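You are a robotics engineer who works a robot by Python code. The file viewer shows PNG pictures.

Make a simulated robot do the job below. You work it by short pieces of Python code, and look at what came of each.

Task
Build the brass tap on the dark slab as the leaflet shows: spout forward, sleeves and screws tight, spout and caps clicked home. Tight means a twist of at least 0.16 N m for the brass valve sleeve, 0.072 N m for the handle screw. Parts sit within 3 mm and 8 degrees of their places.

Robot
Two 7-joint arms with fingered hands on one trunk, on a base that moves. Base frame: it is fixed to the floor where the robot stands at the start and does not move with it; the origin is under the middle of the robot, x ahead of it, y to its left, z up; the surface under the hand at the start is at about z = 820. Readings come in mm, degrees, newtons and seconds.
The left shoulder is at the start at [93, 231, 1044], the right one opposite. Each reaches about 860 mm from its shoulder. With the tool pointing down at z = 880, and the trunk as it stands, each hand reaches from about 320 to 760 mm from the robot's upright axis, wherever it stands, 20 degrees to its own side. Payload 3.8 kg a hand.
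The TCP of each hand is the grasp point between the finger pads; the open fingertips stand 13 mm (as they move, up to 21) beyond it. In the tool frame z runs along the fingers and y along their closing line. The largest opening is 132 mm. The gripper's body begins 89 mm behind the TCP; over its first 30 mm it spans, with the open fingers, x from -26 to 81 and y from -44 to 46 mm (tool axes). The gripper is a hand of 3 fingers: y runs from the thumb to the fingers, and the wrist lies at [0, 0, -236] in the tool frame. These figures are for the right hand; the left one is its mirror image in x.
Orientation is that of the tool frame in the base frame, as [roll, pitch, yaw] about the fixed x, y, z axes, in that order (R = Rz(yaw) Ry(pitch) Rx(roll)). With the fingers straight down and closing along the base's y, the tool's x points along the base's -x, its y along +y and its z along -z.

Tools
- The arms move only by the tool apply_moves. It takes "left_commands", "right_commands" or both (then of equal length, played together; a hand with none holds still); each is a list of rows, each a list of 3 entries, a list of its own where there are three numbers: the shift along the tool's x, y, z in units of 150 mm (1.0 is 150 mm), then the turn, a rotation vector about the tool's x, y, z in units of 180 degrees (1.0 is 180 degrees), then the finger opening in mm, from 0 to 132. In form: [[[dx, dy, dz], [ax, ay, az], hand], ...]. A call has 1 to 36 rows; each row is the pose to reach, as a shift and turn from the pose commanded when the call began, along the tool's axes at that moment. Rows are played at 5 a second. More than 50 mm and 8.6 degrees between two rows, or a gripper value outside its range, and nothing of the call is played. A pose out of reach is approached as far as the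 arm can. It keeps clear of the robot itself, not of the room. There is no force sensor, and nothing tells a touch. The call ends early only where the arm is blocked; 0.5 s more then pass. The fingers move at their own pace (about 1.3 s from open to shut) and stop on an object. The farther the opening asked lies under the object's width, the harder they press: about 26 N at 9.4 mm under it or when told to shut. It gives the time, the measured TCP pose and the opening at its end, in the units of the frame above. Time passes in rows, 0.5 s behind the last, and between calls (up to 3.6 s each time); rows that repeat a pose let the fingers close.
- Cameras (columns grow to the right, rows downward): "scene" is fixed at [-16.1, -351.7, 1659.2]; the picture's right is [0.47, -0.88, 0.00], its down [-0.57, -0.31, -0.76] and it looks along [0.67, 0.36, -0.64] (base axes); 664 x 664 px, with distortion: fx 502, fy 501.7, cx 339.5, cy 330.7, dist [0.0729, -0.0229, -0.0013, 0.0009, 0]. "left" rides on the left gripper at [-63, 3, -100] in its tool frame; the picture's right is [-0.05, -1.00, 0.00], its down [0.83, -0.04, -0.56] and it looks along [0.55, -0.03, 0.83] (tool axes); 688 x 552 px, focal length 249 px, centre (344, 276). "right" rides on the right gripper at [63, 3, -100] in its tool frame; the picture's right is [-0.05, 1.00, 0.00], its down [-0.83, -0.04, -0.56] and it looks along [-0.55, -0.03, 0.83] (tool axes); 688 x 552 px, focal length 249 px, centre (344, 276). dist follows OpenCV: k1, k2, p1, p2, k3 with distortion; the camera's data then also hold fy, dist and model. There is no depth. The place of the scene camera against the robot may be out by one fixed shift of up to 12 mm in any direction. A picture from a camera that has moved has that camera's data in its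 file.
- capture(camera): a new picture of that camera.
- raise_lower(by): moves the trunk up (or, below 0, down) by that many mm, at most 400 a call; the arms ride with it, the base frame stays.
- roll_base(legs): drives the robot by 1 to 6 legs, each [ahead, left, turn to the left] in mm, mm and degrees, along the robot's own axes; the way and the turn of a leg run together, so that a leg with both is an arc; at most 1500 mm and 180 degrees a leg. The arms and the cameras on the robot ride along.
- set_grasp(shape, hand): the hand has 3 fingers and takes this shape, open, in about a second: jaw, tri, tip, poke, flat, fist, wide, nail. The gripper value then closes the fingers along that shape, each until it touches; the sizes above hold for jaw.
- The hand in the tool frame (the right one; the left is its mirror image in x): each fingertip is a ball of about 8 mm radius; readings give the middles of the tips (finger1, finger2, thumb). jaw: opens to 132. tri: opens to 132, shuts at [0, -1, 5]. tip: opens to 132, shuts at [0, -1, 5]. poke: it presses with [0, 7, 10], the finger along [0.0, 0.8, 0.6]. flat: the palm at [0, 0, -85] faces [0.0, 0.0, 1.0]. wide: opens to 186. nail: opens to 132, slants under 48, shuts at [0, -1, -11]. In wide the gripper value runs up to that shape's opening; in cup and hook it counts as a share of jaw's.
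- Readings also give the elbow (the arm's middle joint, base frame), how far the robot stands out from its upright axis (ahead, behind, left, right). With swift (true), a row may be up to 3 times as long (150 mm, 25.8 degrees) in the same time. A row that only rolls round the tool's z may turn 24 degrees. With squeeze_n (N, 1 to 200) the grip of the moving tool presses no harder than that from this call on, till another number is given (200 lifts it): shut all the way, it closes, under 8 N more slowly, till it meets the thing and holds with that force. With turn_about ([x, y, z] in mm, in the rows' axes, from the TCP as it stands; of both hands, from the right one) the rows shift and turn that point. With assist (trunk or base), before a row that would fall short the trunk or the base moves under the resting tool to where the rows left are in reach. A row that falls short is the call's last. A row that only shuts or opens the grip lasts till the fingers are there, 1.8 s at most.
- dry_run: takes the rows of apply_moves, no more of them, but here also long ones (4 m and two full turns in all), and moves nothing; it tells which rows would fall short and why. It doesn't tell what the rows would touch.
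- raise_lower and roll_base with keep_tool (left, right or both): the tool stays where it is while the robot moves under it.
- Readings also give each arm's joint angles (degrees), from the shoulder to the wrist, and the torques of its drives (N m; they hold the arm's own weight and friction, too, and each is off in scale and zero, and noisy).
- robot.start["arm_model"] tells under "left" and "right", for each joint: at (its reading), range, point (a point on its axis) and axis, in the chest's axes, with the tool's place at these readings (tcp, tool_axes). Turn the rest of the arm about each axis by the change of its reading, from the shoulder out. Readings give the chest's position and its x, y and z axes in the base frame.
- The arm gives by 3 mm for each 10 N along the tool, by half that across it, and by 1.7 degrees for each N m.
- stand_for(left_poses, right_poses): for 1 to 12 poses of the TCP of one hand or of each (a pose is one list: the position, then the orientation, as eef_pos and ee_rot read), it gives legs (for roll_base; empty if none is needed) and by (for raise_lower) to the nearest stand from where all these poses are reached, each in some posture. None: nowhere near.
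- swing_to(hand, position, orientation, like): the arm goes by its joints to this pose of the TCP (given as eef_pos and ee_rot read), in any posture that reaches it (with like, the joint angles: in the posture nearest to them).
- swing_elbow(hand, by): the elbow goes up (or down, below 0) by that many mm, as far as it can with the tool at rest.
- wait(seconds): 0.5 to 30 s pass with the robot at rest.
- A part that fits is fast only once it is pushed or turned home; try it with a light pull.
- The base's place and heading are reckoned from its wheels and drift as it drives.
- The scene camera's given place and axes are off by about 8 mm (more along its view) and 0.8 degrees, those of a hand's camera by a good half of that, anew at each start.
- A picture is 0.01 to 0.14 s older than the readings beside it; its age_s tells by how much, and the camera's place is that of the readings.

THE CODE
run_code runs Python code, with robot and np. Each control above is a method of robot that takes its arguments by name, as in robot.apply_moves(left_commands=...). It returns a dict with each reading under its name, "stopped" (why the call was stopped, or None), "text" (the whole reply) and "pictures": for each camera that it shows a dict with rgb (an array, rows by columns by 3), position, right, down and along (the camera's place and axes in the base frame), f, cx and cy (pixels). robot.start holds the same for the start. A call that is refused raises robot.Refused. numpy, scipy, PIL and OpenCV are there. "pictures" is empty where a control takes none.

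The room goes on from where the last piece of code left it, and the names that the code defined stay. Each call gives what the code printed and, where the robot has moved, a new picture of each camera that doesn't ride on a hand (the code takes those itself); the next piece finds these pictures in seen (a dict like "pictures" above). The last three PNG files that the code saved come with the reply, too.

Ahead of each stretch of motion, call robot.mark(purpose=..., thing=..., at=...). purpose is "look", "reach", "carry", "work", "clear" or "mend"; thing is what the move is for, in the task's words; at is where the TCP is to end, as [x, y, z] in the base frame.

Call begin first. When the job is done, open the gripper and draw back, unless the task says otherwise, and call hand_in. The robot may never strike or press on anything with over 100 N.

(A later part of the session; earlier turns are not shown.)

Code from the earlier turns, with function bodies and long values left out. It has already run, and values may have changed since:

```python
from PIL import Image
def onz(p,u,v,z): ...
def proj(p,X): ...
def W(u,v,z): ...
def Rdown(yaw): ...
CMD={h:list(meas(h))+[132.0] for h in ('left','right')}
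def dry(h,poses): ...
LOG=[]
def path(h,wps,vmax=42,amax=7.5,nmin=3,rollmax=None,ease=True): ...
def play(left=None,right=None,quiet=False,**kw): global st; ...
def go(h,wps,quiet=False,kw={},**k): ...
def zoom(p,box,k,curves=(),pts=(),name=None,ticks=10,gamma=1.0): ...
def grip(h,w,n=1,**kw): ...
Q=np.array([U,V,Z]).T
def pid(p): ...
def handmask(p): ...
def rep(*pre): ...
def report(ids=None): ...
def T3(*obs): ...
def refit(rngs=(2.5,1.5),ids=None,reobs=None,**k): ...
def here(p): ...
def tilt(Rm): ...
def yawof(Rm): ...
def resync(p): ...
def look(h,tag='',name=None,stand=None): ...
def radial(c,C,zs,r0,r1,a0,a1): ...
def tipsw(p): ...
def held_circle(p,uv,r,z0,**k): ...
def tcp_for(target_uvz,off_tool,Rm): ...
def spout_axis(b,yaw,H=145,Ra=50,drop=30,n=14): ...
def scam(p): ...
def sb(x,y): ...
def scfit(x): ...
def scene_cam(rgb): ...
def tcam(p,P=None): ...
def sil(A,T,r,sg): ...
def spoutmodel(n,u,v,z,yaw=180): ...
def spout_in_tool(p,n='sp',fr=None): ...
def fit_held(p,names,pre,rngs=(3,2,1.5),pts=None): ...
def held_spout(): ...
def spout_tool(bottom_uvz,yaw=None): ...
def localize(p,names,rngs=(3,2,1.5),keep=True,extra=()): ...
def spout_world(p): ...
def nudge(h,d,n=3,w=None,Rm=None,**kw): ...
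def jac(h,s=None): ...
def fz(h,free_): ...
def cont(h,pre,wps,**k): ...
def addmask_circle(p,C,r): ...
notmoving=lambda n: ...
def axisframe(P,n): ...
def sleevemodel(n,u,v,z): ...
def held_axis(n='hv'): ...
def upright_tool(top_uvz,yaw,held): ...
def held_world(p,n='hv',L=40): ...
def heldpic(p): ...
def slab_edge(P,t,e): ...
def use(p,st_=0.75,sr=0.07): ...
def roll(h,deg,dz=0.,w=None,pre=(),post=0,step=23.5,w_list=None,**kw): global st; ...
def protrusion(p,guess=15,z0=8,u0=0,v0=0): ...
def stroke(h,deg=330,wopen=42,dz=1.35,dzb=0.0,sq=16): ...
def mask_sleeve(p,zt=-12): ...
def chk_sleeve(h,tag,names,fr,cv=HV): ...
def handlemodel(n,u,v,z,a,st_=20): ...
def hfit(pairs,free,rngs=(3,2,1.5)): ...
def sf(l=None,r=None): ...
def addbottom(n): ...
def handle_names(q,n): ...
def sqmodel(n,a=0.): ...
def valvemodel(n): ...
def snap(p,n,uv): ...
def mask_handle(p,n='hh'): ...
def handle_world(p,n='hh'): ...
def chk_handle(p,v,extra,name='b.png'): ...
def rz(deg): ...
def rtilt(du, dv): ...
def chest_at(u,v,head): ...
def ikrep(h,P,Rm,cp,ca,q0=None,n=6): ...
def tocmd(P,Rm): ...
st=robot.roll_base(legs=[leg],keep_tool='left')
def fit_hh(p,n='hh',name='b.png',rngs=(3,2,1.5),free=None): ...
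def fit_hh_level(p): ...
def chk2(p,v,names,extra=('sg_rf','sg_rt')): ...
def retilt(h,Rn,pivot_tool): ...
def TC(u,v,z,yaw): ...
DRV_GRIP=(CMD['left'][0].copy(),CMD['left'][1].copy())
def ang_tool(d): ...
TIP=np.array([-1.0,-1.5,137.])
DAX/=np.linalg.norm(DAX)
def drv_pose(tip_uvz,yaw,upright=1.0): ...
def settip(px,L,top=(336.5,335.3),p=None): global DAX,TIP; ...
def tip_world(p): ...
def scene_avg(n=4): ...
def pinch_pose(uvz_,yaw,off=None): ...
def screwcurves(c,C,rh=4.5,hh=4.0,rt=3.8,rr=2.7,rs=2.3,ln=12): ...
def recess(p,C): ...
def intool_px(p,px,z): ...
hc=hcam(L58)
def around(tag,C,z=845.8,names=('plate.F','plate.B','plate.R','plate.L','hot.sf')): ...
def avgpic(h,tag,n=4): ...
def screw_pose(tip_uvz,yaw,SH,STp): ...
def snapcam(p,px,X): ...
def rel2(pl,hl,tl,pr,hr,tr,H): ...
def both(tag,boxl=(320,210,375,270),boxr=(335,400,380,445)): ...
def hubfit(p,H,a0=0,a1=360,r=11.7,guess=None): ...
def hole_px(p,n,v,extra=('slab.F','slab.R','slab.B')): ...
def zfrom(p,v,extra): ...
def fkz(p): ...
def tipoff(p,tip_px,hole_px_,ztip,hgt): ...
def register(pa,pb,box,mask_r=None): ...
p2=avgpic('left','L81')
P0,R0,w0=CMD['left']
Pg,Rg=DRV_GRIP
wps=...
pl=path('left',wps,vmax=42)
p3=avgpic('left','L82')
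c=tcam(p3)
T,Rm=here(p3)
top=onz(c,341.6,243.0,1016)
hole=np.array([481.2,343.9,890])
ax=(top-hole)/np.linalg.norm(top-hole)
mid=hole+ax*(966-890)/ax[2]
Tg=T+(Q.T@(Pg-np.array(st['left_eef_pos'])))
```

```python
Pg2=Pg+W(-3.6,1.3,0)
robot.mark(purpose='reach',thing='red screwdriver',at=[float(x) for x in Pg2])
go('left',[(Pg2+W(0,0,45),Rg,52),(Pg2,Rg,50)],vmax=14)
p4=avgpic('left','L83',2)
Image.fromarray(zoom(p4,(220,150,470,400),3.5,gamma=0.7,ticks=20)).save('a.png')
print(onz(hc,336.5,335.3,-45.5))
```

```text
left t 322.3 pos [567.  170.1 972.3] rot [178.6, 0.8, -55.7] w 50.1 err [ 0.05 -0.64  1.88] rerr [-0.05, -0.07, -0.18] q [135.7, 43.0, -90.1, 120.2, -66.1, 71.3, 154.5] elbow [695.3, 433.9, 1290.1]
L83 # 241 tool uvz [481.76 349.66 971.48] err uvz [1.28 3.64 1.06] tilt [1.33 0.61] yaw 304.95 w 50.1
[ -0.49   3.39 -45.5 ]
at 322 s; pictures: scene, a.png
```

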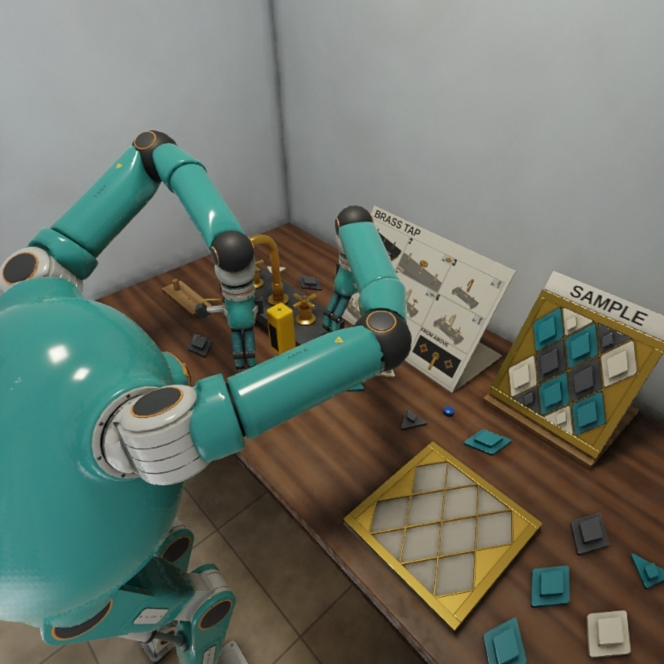

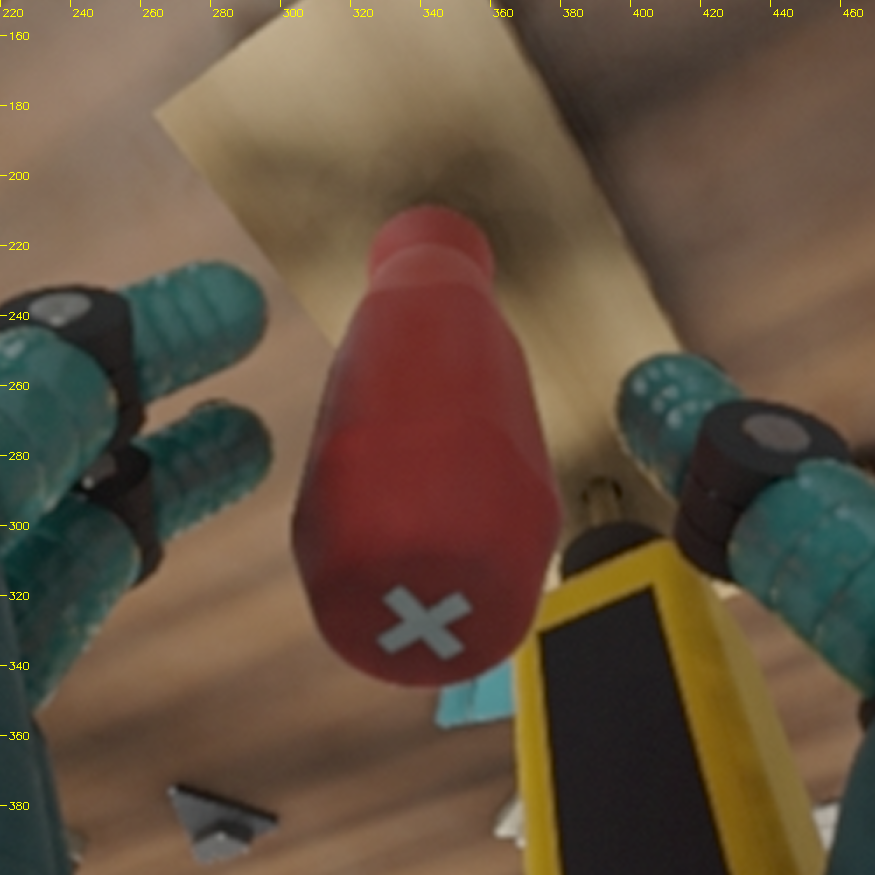

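```python
grip('left',0,squeeze_n=200)
print(st['left_fingertips'])
p5=avgpic('left','L84',2)
DRV_GRIP2=(CMD['left'][0].copy(),CMD['left'][1].copy())
robot.mark(purpose='carry',thing='red screwdriver',at=[float(x) for x in Pg2+W(0,0,90)])
go('left',[(Pg2+W(0,0,90),Rg,0)],vmax=24)
p6=avgpic('left','L85',4);print(st['left_fingertips'])
i1=zoom(p5,(270,150,420,370),4,gamma=0.7,ticks=20);i2=zoom(p6,(270,150,420,370),4,gamma=0.7,ticks=20)
Image.fromarray(np.hstack([i1,i2])).save('a.png')
Image.fromarray(zoom(p6,(320,165,370,225),14,gamma=0.7,ticks=5)).save('b.png')
```

```text
left t 323.8 pos [567.1 169.7 972.6] rot [178.5, 0.8, -55.6] w 20.9 err [ 0.15 -1.04  2.18] rerr [-0.11, 0.01, -0.08] q [135.7, 43.1, -90.1, 120.2, -66.1, 71.2, 154.5] elbow [696.2, 433.1, 1290.3]
[[-12.6, 18.9, 4.9], [11.5, 17.4, 5.5], [-0.1, -20.3, 4.0]]
L84 # 242 tool uvz [482.06 349.36 971.71] err uvz [1.58 3.34 1.29] tilt [1.35 0.68] yaw 305.01 w 20.9
left t 325.2 pos [ 566.   169.1 1062.4] rot [178.5, 0.8, -55.6] w 19.6 err [-0.95 -1.64  1.98] rerr [-0.11, 0.01, -0.08] q [142.0, 46.0, -83.0, 113.7, -55.2, 81.1, 149.6] elbow [675.7, 447.2, 1324.6]
L85 # 243 tool uvz [ 481.57  346.66 1060.49] err uvz [1.09 0.64 0.07] tilt [1.53 0.74] yaw 304.86 w 19.6
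[[-12.6, 18.9, 4.9], [11.7, 16.0, 5.1], [0.5, -17.3, 3.7]]
at 325 s; pictures: scene, a.png, b.png
```

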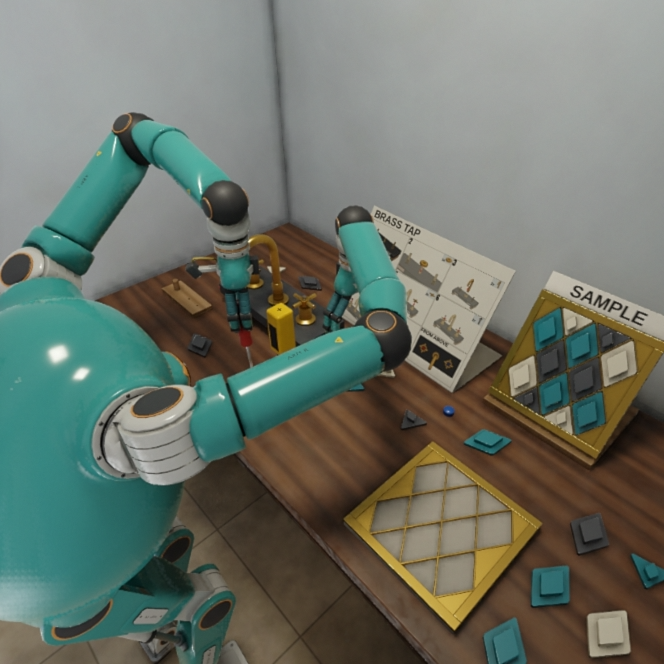

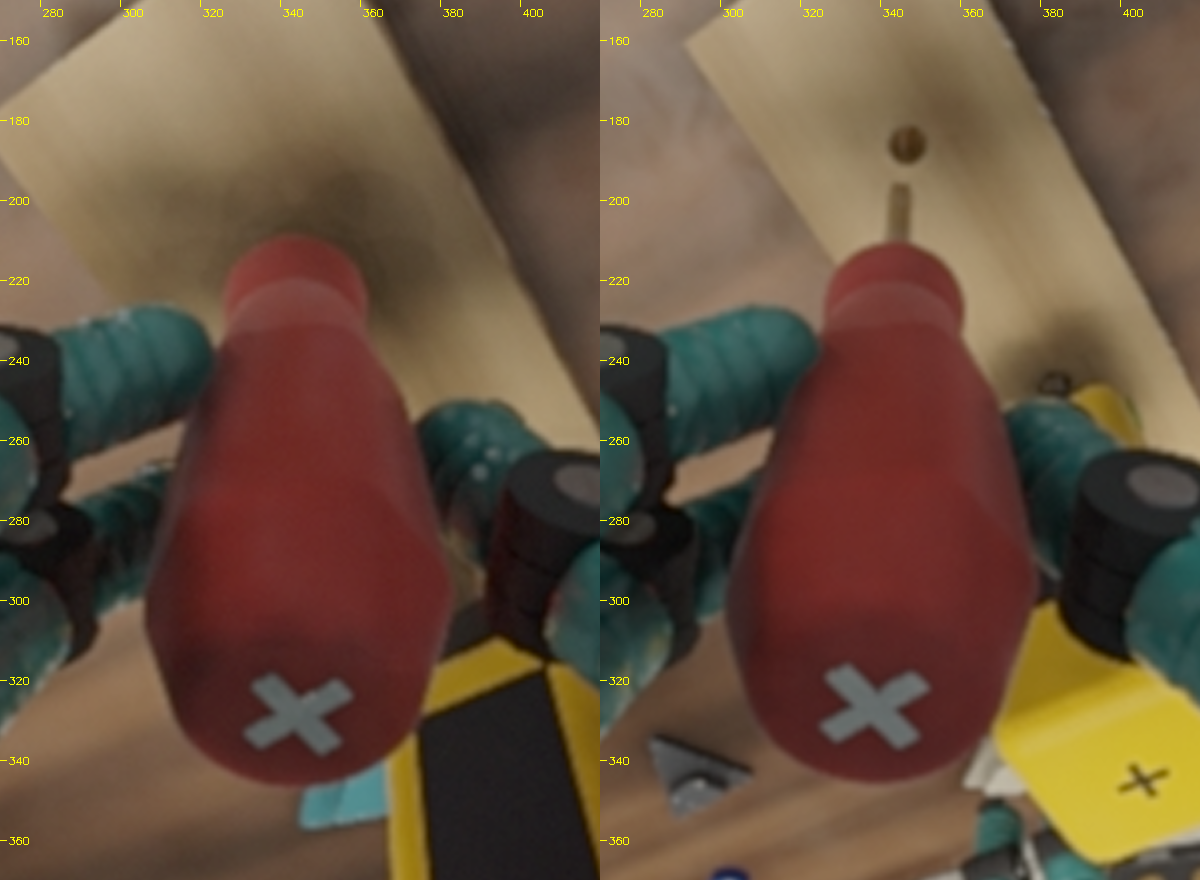

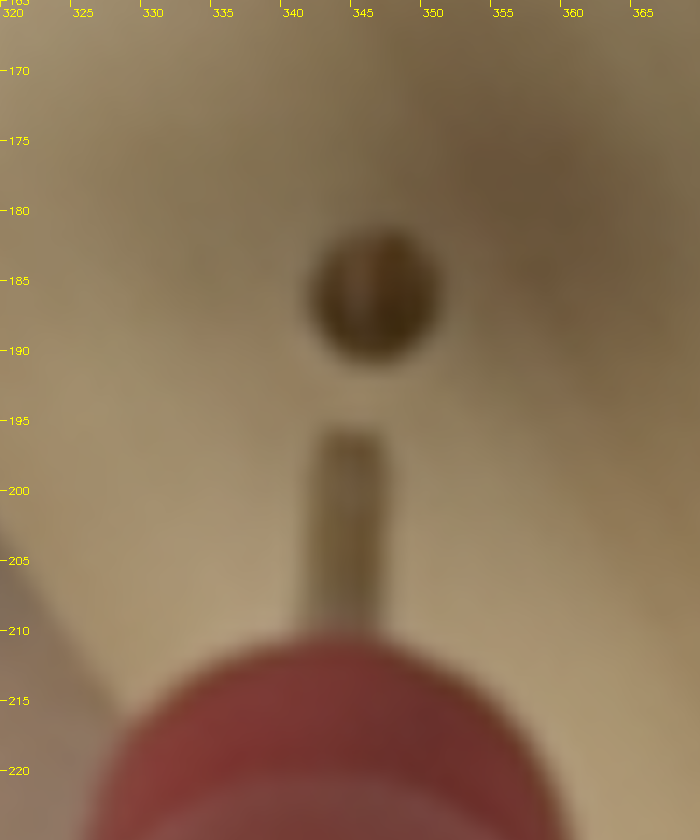

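```python
L=[(i,q.get('tag')) for i,q in enumerate(LOG)][170:]
print(L)
print(LOG[-1].keys())
```

```text
[(170, 'handle1 seated again'), (171, 'handle1 released'), (172, 'cold handle on'), (173, 'at SB'), (174, 'over handle2'), (175, 'handle2 lifted'), (176, 'handle2 lifted'), (177, 'handle2 lifted'), (178, 'at SC'), (179, 'at SC'), (180, 'handle2 lifted'), (181, 'at SC'), (182, 'handle2 over hot'), (183, 'handle2 over hot'), (184, 'handle2 over hot'), (185, 'handle2 at stem'), (186, 'handle2 at stem'), (187, 'handle2 entering'), (188, 'handle2 entering'), (189, 'handle2 seated'), (190, 'handle2 seated'), (191, 'handle2 released'), (192, 'above driver'), (193, 'parked 2'), (194, 'around driver'), (195, 'driver gripped'), (196, 'driver out'), (197, 'driver over sc1'), (198, 'driver at sc1'), (199, 'driver at sc1 b'), (200, 'driver above sc1 c'), (201, 'driver above sc1 d'), (202, 'driver in sc1'), (203, 'driver pressed sc1'), (204, 'driver lifted sc1'), (205, 'driver over block'), (206, 'driver in block'), (207, 'driver released'), (208, 'over sc1'), (209, 'around sc1'), (210, 'around sc1 b'), (211, 'sc1 pinched'), (212, 'sc1 lifted 6'), (213, 'sc1 lifted 6 b'), (214, 'sc1 out'), (215, 'sc1 over cold'), (216, 'side view cold'), (217, 'sc1 at hole'), (218, 'sc1 at hole'), (219, 'sc1 at hole b'), (220, 'sc1 at hole b'), (221, 'sc1 entering'), (222, 'sc1 entering'), (223, 'sc1 deeper'), (224, 'sc1 deeper'), (225, 'sc1 released'), (226, 'sc1 released'), (227, 'over sc2'), (228, 'cold screw standing'), (229, 'around sc2'), (230, 'sc2 lifted 6'), (231, 'sc2 out'), (232, 'sc2 over hot'), (233, 'sc2 at hole'), (234, 'sc2 at hole b'), (235, 'sc2 entering'), (236, 'sc2 deeper'), (237, 'L79'), (238, 'L80'), (239, 'L81'), (240, 'L82'), (241, 'L83'), (242, 'L84'), (243, 'L85')]
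dict_keys(['position', 'right', 'down', 'along', 'f', 'cx', 'cy', 'age_s', 'rgb', 'hand', 'tag', 'tcp', 'R', 'tips', 'base', 'width', 'cmd', 'q', 'chest', 'stand', 'id', 'T0'])
at 325 s; pictures: none, as the robot has not moved
```

```python
ims=[zoom(LOG[i],(328,172,364,218),7,gamma=0.7,ticks=5) for i in (196,197,201,202,203,204,205,243)]
Image.fromarray(np.vstack([np.hstack(ims[:4]),np.hstack(ims[4:])])).save('a.png')
for i in (196,197,201,202,203,204,205,243): print(i,here(LOG[i])[0],LOG[i]['tips'])
```

```text
196 [ 485.57  346.35 1059.37] [[-12.2  18.8   4.8]
 [ 13.   16.7   5.3]
 [ -0.3 -17.    3.2]]
197 [579.02 750.49 998.25] [[-12.2  18.8   4.8]
 [ 11.3  15.9   4.3]
 [ -0.3 -17.    3.2]]
201 [573.65 754.87 993.37] [[-12.4  17.6   4.7]
 [ 11.7  16.3   4.9]
 [ -0.4 -18.1   3.3]]
202 [574.1  753.68 987.45] [[-12.4  17.6   4.7]
 [ 11.7  16.3   4.9]
 [ -0.1 -17.    3.3]]
203 [574.36 753.43 987.1 ] [[-12.4  17.6   4.7]
 [ 11.7  16.3   4.9]
 [ -0.1 -17.    3.3]]
204 [574.22 753.21 994.92] [[-12.4  17.6   4.7]
 [ 11.7  16.3   4.9]
 [  0.1 -17.5   3.5]]
205 [ 482.9   343.92 1046.57] [[-12.4  17.6   4.7]
 [ 11.7  16.3   4.9]
 [  0.1 -17.5   3.5]]
243 [ 481.57  346.66 1060.49] [[-12.6  18.9   4.9]
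 [ 11.7  16.    5.1]
 [  0.5 -17.3   3.7]]
at 325 s; pictures: a.png
```

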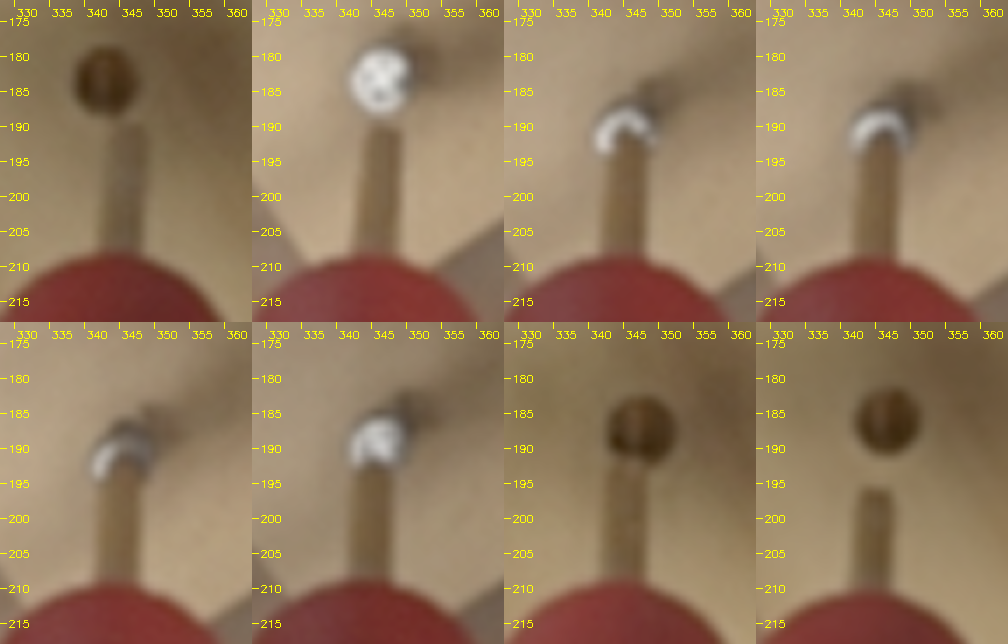

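```python
settip((345.0,197.2),146.2,top=(338.6,326.5));print(TIP,DAX)
print('axis px at tip depth',proj(hc,np.array([0,0,146.2])))
print('hole from this picture',onz(tcam(p6),346.8,186.2,890)); HOLE2=onz(tcam(p6),346.8,186.2,890)
def vpose(tip_uvz,yaw):
    Rt=Rdown(yaw);return tocmd(Q@np.array(tip_uvz,float)-Rt@TIP,Rt)
SCC=np.array([714.7,448.5,954.3])
wps=[(*TC(510,392,1085,314),0),(*TC(600,440,1122,334),0),(*vpose(SCC+[-14,-2,22],355),0),(*vpose(SCC+[0,0,9],358),0)]
pl=path('left',wps,vmax=36)
print(len(pl));print(dry('left',pl)[:900])
for P,Rm,w in pl: print(np.round(Q.T@P),np.round(Q.T@(P+Rm@TIP)),round(yawof(Rm)),round(w))
print(ikrep('left',pl[-1][0],pl[-1][1],np.array(st['chest position']),st['chest axes']))
```

```text
[  7.11  -1.01 146.2 ] [-0.06  0.02 -1.  ]
axis px at tip depth [[344.4  189.93]]
hole from this picture [480.53 345.35 890.  ]
9
every row is in reach
left fingertips at the last pose, as now bent (base frame): [[799.0, 167.0, 1105.0], [824.0, 169.0, 1105.0], [813.0, 203.0, 1106.0]]
[ 487.  360. 1068.] [491. 356. 922.] 307 0
[ 503.  384. 1081.] [509. 381. 935.] 312 0
[ 530.  403. 1098.] [537. 401. 951.] 319 0
[ 562.  420. 1114.] [569. 420. 967.] 326 0
[ 596.  435. 1122.] [603. 435. 976.] 333 0
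[ 631.  440. 1122.] [638. 441. 976.] 341 0
[ 668.  439. 1122.] [675. 441. 976.] 349 0
[ 695.  439. 1122.] [702. 442. 976.] 355 0
[ 707.  440. 1109.] [713. 443. 963.] 357 0
[([139, 47, -95, 71, -58, 95, 158], [504, 656, 1305]), ([133, 47, -83, 71, -66, 101, 161], [517, 662, 1279])]
at 325 s; pictures: scene
```

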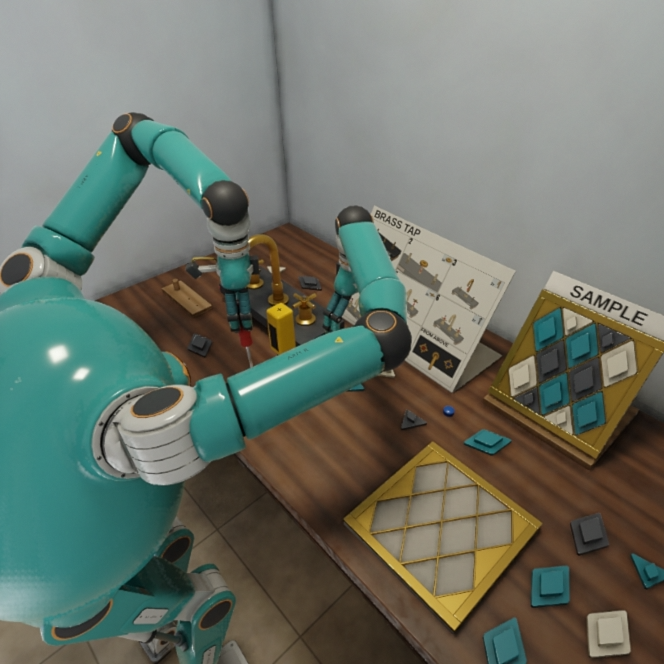

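```python
robot.mark(purpose='carry',thing='red screwdriver to the cold handle screw',at=[float(x) for x in pl[-1][0]])
play(left=pl)
FREE=np.array(st['left_joint torques'])
def both2(tag,boxl=(322,168,368,218),boxr=(333,390,379,440),k=14):
    a=avgpic('left',tag);b=avgpic('right',tag)
    i1=zoom(a,boxl,k,gamma=0.7,ticks=5);i2=zoom(b,boxr,k,gamma=0.7,ticks=5)
    Image.fromarray(np.hstack([i1,i2])).save('a.png');print(st['left_fingertips'],st['left_joint torques']);return a,b
a1,b1=both2('drv over cold')
print(tip_world(a1))
```

```text
left t 327.5 pos [ 811.3  185.1 1110.9] rot [179.9, 0.0, -2.3] w 19.6 err [-0.45 -1.05  1.4 ] rerr [-0.1, 0.0, 0.2] q [139.3, 47.1, -95.1, 70.1, -58.5, 94.9, 158.2] elbow [689.8, 453.5, 1304.0]
drv over cold # 244 tool uvz [ 709.55  444.01 1109.95] err uvz [2.63 3.72 0.45] tilt [-0.06  0.03] yaw 358.24 w 19.6
drv over cold # 245 tool uvz [716.29 281.68 968.84] err uvz [3.   4.91 0.84] tilt [-0.06  0.06] yaw 251.0 w 103.8
[[-12.6, 18.9, 4.9], [11.7, 16.0, 5.1], [0.5, -17.3, 3.7]] [11.97, 2.56, 4.7, -2.36, 0.07, -0.01, 0.06]
(array([716.19, 446.99, 963.75]), array([-3.11, -2.12]))
at 327 s; pictures: scene, a.png
```

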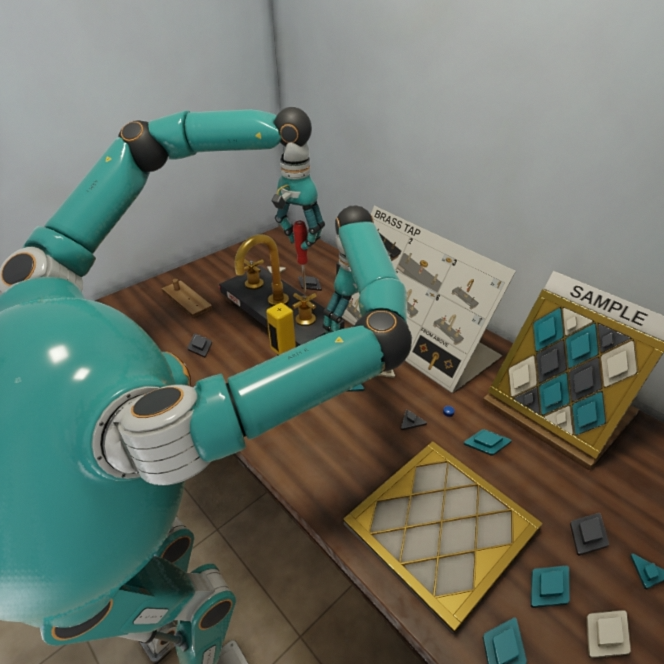

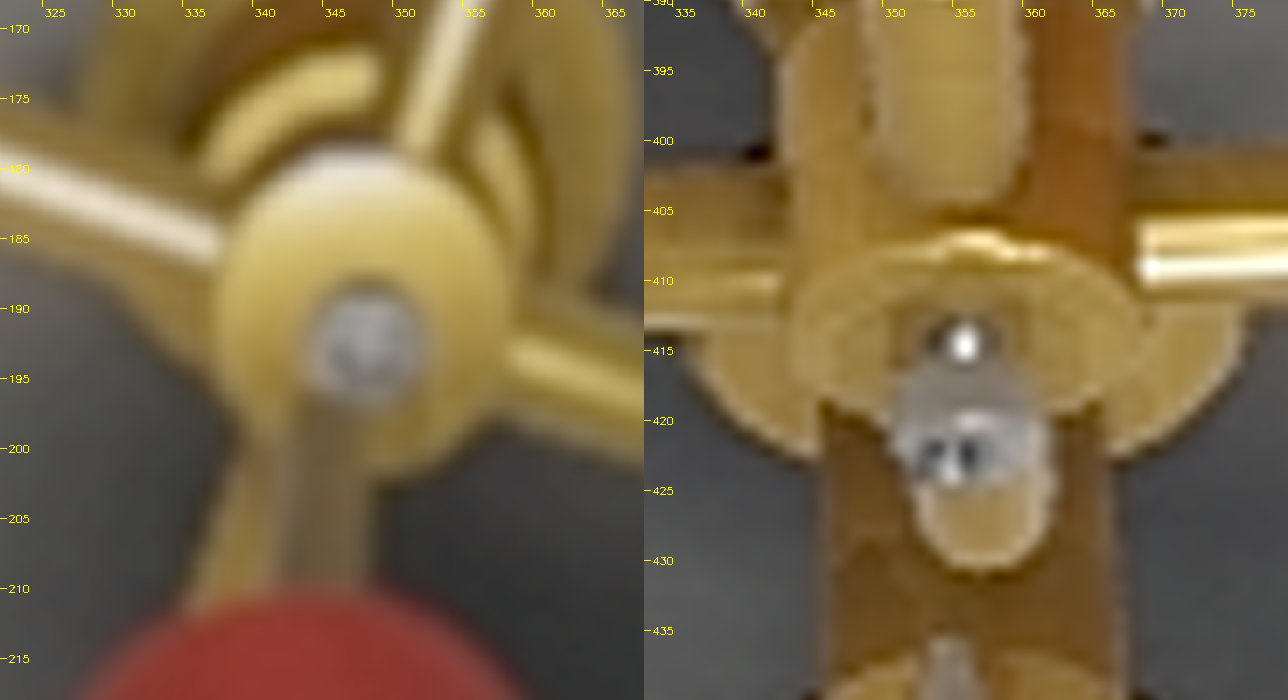

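```python
X,cl,cr=rel2(a1,(348.0,193.0),(345.0,197.2),b1,(356.0,422.0),(354.6,435.8),SCC)
Image.fromarray(np.hstack([zoom(b1,(335,405,377,470),12,gamma=0.7,ticks=5),zoom(b1,(290,380,420,552),780/172,gamma=0.7,ticks=20)[:780]])).save('a.png')
```

```text
shifts [ 1.02 -0.91  0.16] [-0.18  0.29  0.58] tip-hole [ 1.67 -2.73 12.38] miss [0.1, 0.1]
at 327 s; pictures: a.png
```

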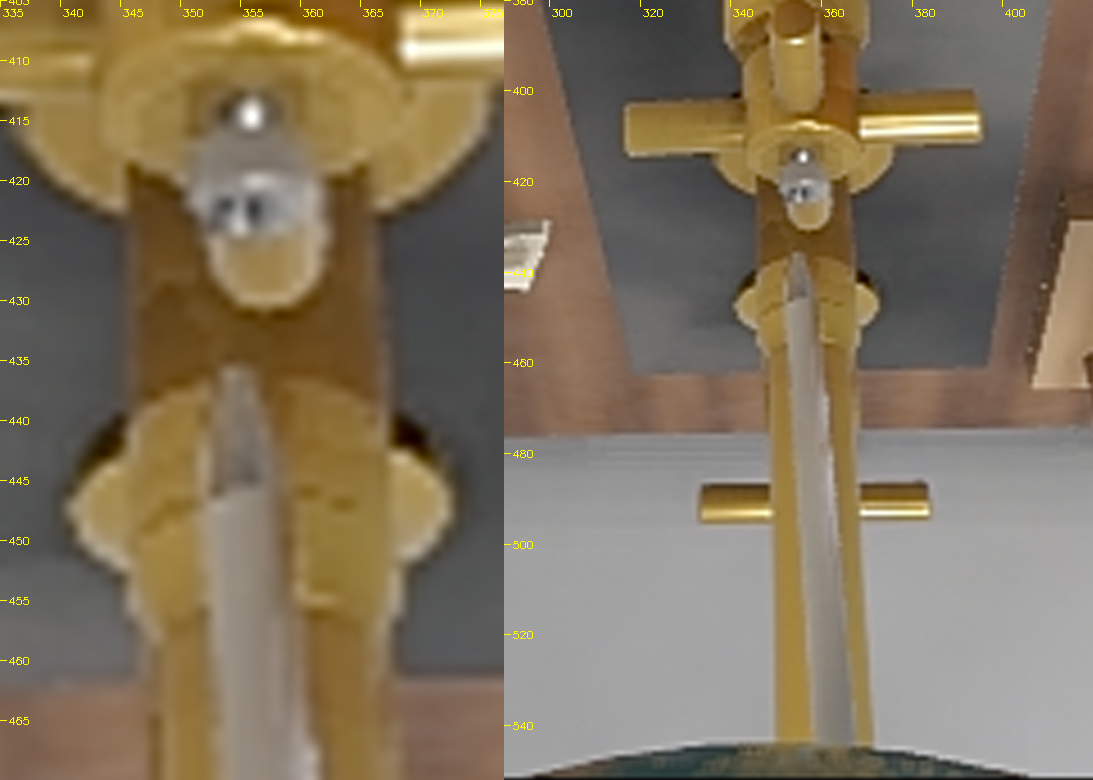

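```python
robot.mark(purpose='work',thing='cold handle screw',at=[float(x) for x in CMD['left'][0]+W(-1.5,2.4,-15)])
nudge('left',(-1.5,2.4,-10),n=7)
a2,b2=both2('drv at cold');print(tip_world(a2))
```

```text
left t 329.1 pos [ 811.5  189.  1100.6] rot [179.8, -0.1, -2.4] w 19.6 err [0.39 0.09 1.1 ] rerr [-0.2, -0.09, 0.1] q [138.6, 48.4, -95.3, 72.7, -59.0, 93.4, 158.9] elbow [693.1, 463.6, 1301.9]
drv at cold # 246 tool uvz [ 707.05  447.04 1100.64] err uvz [1.64 4.35 1.14] tilt [-0.18  0.13] yaw 358.26 w 19.6
drv at cold # 247 tool uvz [716.17 281.75 968.85] err uvz [2.89 4.97 0.85] tilt [-0.06  0.05] yaw 250.98 w 103.8
[[-12.6, 18.9, 4.9], [11.7, 16.0, 5.1], [0.5, -17.3, 3.7]] [11.78, 2.09, 4.64, -2.88, -0.01, 0.11, -0.04]
(array([714.02, 449.8 , 954.46]), array([-3.24, -2.03]))
at 329 s; pictures: scene, a.png
```

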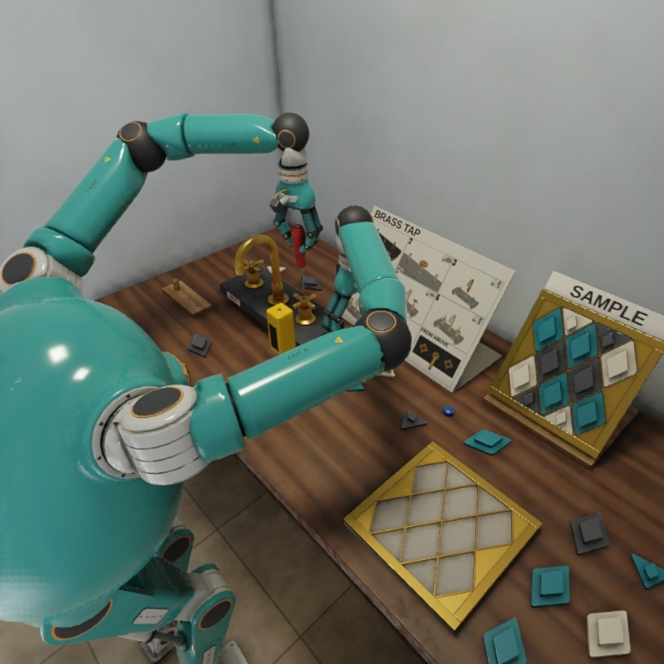

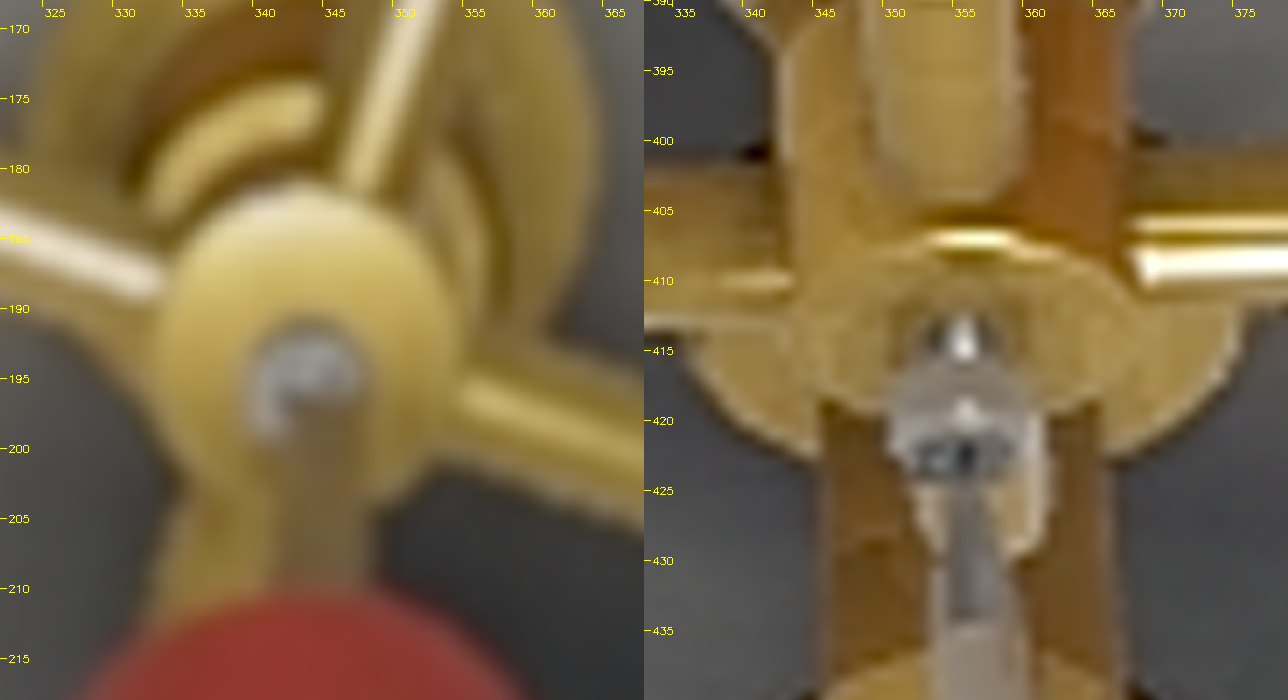

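```python
FREE=np.array(st['left_joint torques'])
nudge('left',(0.1,-0.6,-7.5),n=7)
print('fz',fz('left',FREE))
a3,b3=both2('drv in cold');print(tip_world(a3))
```

```text
left t 330.8 pos [ 811.1  187.5 1095.1] rot [179.9, -0.2, -2.4] w 20.1 err [ 0.09 -0.81  3.1 ] rerr [-0.11, -0.2, 0.1] q [139.6, 48.2, -97.2, 73.3, -57.9, 92.1, 158.9] elbow [693.1, 462.9, 1303.7]
fz -4.296490380970617
drv in cold # 248 tool uvz [ 705.16  444.74 1094.68] err uvz [-0.35  2.65  2.68] tilt [-0.18  0.02] yaw 358.07 w 20.1
drv in cold # 249 tool uvz [715.79 281.74 968.97] err uvz [2.5  4.97 0.97] tilt [-0.07  0.03] yaw 250.99 w 103.8
[[-11.4, 17.7, 4.7], [12.0, 16.0, 4.2], [0.9, -16.9, 2.7]] [9.79, 1.3, 3.4, -2.18, -0.02, -0.08, 0.05]
(array([712.13, 447.73, 948.5 ]), array([-3.24, -2.12]))
at 331 s; pictures: scene, a.png
```

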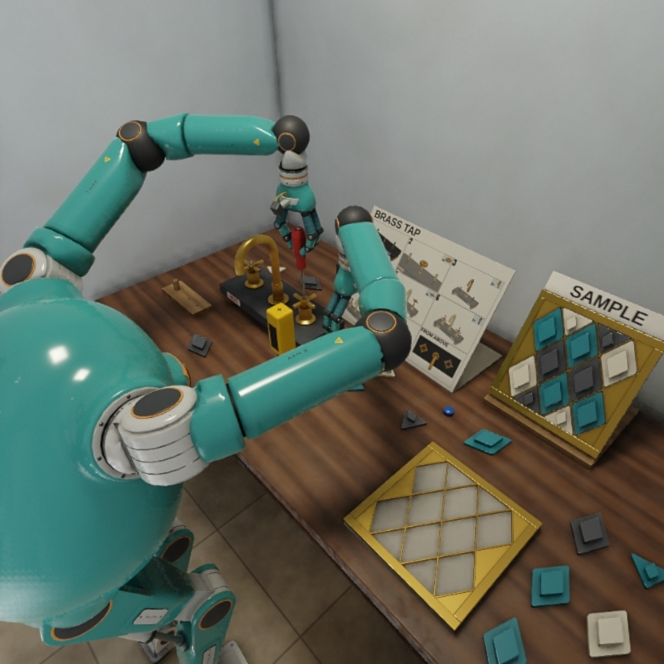

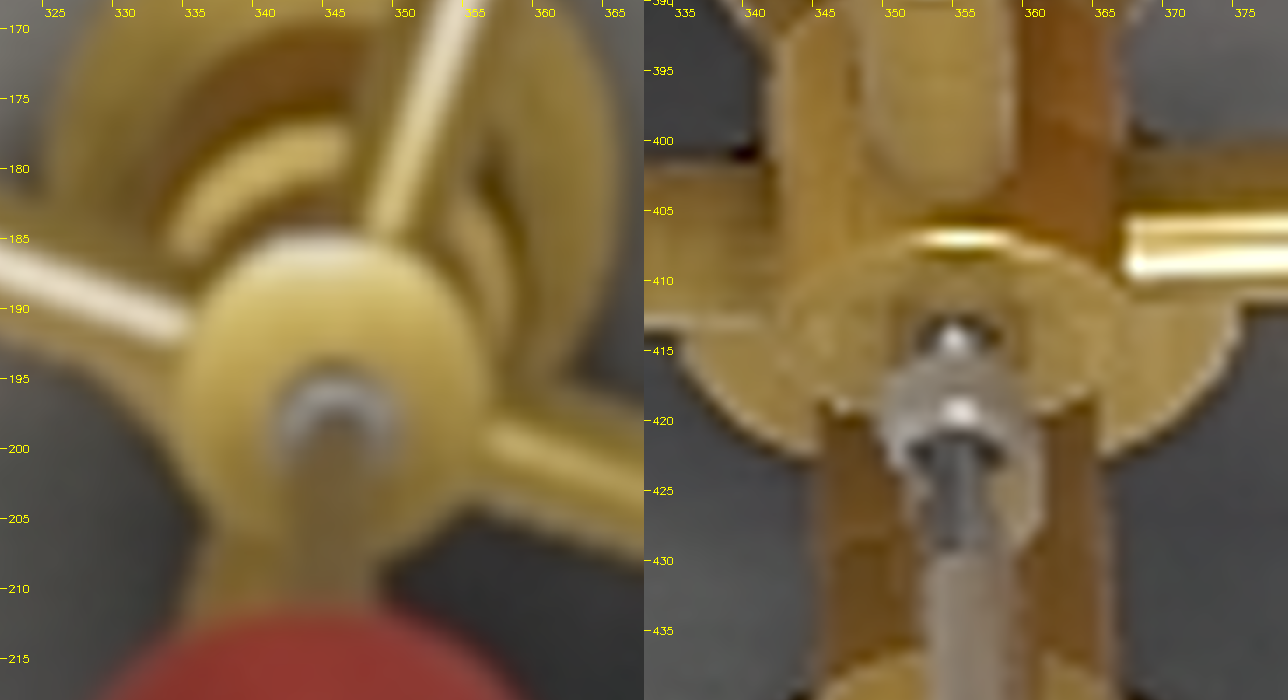

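```python
t=onz(hc,345.8,198.5,140.5);print(t)
Rm=CMD['left'][1];d=Q.T@(Rm@np.array([t[0],t[1],0]));print(d)
nudge('left',(d[0]*1.05,d[1]*1.05,-0.7),n=8)
print('fz',fz('left',FREE))
a4,b4=both2('drv upright cold');print(proj(hc,np.array([0,0,140.5])))
```

```text
[  6.68  -1.75 140.5 ]
[ 5.91  3.58 -0.  ]
left t 332.5 pos [ 816.3  188.7 1096. ] rot [179.8, -0.1, -2.4] w 20.1 err [-1.8  -1.14  4.7 ] rerr [-0.2, -0.09, 0.1] q [139.2, 48.2, -97.2, 72.0, -58.0, 92.4, 157.7] elbow [691.5, 460.8, 1304.7]
fz -5.496272922659058
drv upright cold # 250 tool uvz [ 710.6   450.74 1096.23] err uvz [-1.13  4.9   4.93] tilt [-0.2   0.21] yaw 358.13 w 20.1
drv upright cold # 251 tool uvz [714.83 280.64 968.31] err uvz [1.55 3.86 0.31] tilt [ 0.01 -0.1 ] yaw 250.99 w 103.8
[[-11.4, 17.7, 4.7], [12.0, 16.0, 4.2], [0.9, -16.9, 2.7]] [8.97, 1.93, 2.89, -2.15, -0.14, 0.02, -0.02]
[[344.41 191.51]]
at 333 s; pictures: scene, a.png
```

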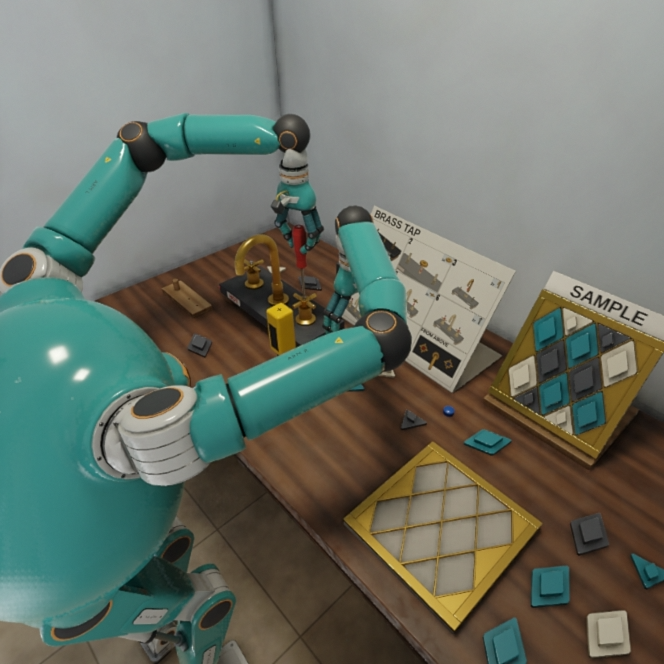

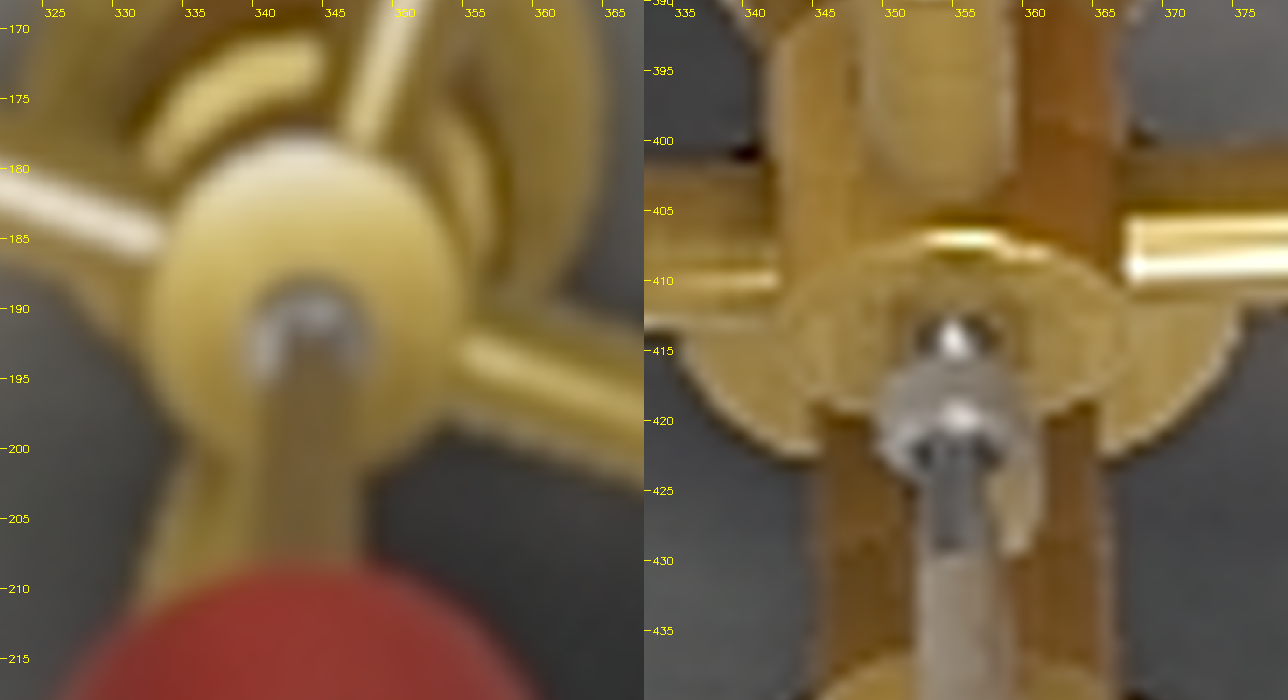

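```python
rows=[[[0,0,0],[0,0,a/180],0] for a in np.arange(20,321,20)]
print(robot.dry_run(left_commands=rows)['text'][:700])
roll('left',160,dz=0.3)
print('fz',fz('left',FREE))
a5,b5=both2('cold 160')
Image.fromarray(zoom(a5,(280,150,410,370),3.5,gamma=0.7,ticks=20)).save('b.png')
```

```text
every row is in reach
left fingertips at the last pose, as now bent (base frame): [[820.0, 168.0, 1087.0], [838.0, 184.0, 1088.0], [808.0, 203.0, 1089.0]]
left t 334.5 pos [ 819.   187.4 1095.7] rot [-179.9, 0.4, -162.4] w 20.2 err [ 0.9  -2.44  4.7 ] rerr [0.03, -0.41, 0.1] q [127.5, 47.1, -77.1, 71.4, -71.7, 102.1, 2.0] elbow [714.1, 461.5, 1260.0]
   torques [9.62, 1.65, 3.4, -0.99, 0.12, 0.21, 0.05] tips [[-11.4, 17.7, 4.7], [12.0, 16.0, 4.2], [0.9, -16.9, 2.7]]
fz -4.639556557046875
cold 160 # 252 tool uvz [ 712.63  450.32 1094.17] err uvz [0.91 4.47 3.17] tilt [-0.37 -0.03] yaw 198.1 w 20.2
cold 160 # 253 tool uvz [714.85 280.64 968.41] err uvz [1.56 3.86 0.41] tilt [ 0.  -0.1] yaw 251.0 w 103.8
[[-11.4, 17.7, 4.7], [12.0, 16.0, 4.2], [0.9, -16.9, 2.7]] [9.62, 1.65, 3.4, -0.99, 0.12, 0.21, 0.05]
at 334 s; pictures: scene, a.png, b.png
```

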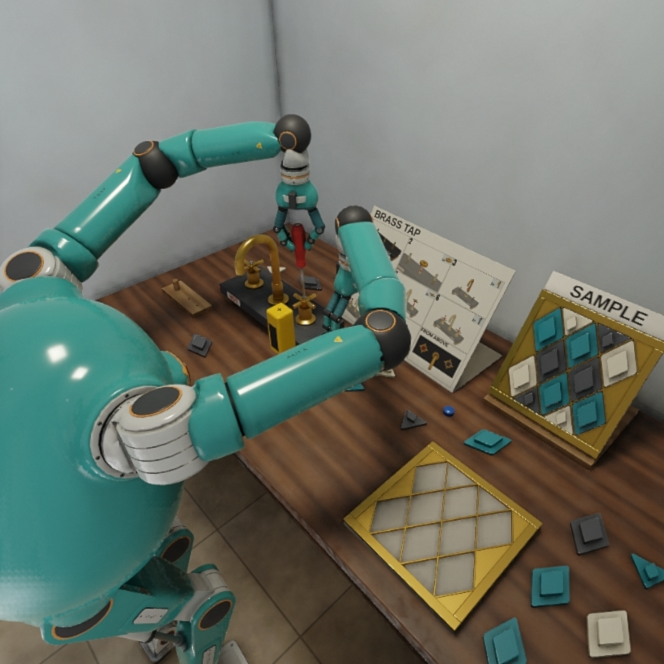

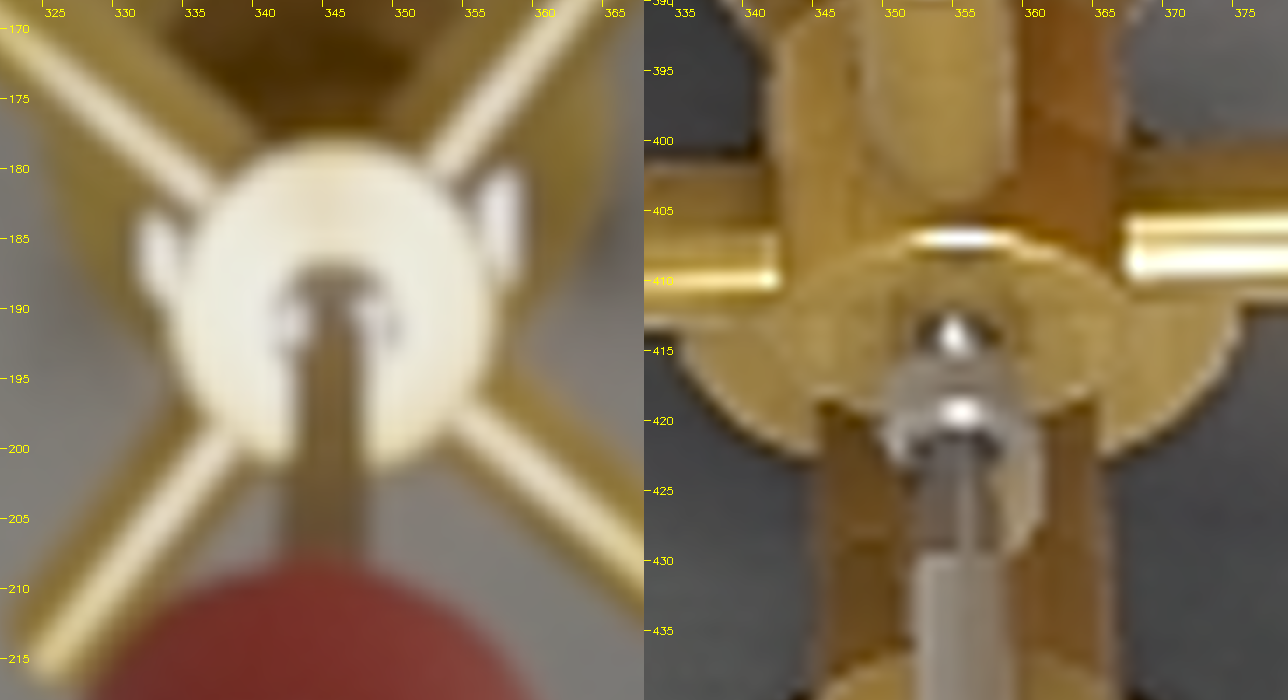

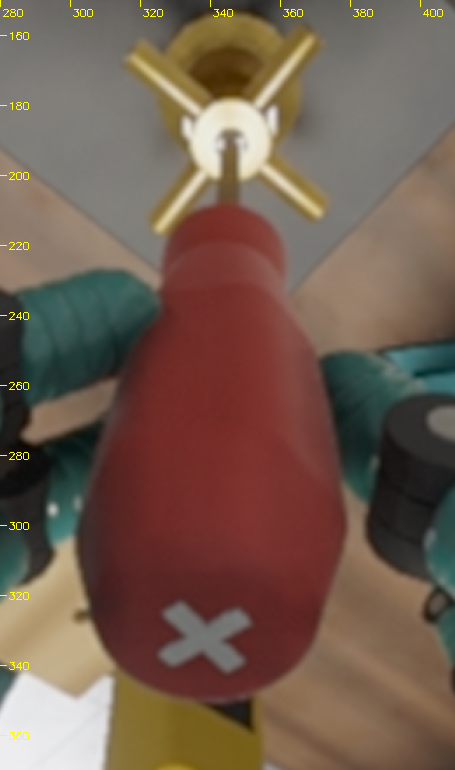

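```python
roll('left',160,dz=0.4)
print('fz',fz('left',FREE))
a6,b6=both2('cold 320')
def hl(p,box):
    x0,y0,x1,y1=box;g=np.asarray(p['rgb']).astype(np.float32).mean(2)[y0:y1,x0:x1];w_=np.clip(g-0.5*(g.max()+np.median(g)),0,None)
    ys,xs=np.mgrid[y0:y1,x0:x1];return np.array([(w_*xs).sum(),(w_*ys).sum()])/w_.sum()
def hh(b): return hl(b,(352,416,360,422)),hl(b,(351,404,361,410))
for b in (b2,b3,b4,b5,b6): print(b['tag'],hh(b))
Image.fromarray(np.hstack([zoom(b,(345,404,366,436),16,gamma=0.7,ticks=5) for b in (b3,b4,b5,b6)])).save('b.png')
```

```text
left t 336.4 pos [ 818.8  187.1 1095.4] rot [179.7, 0.1, 37.4] w 20.5 err [ 0.7  -2.74  4.8 ] rerr [-0.3, -0.1, -0.1] q [123.7, 46.2, -69.1, 71.3, -76.5, 106.3, -156.9] elbow [722.9, 454.8, 1241.8]
   torques [9.33, 1.75, 3.07, -0.98, -0.19, 0.16, 0.02] tips [[-11.4, 17.7, 4.7], [12.0, 16.0, 4.2], [0.9, -16.9, 2.7]]
fz -5.181931430462178
cold 320 # 254 tool uvz [ 712.97  449.03 1095.  ] err uvz [1.24 3.19 4.4 ] tilt [-0.19  0.11] yaw 37.93 w 20.5
cold 320 # 255 tool uvz [714.82 280.42 968.41] err uvz [1.53 3.64 0.41] tilt [ 0.01 -0.1 ] yaw 250.99 w 103.8
[[-11.4, 17.7, 4.7], [12.0, 16.0, 4.2], [0.9, -16.9, 2.7]] [9.33, 1.75, 3.07, -0.98, -0.19, 0.16, 0.02]
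drv at cold (array([356.19, 419.54]), array([356.78, 407.03]))
drv in cold (array([355.61, 419.38]), array([355.94, 407.  ]))
drv upright cold (array([355.62, 419.94]), array([356.16, 407.05]))
cold 160 (array([355.6 , 419.38]), array([355.74, 407.  ]))
cold 320 (array([355.59, 419.41]), array([357.1 , 407.47]))
at 336 s; pictures: scene, a.png, b.png
```

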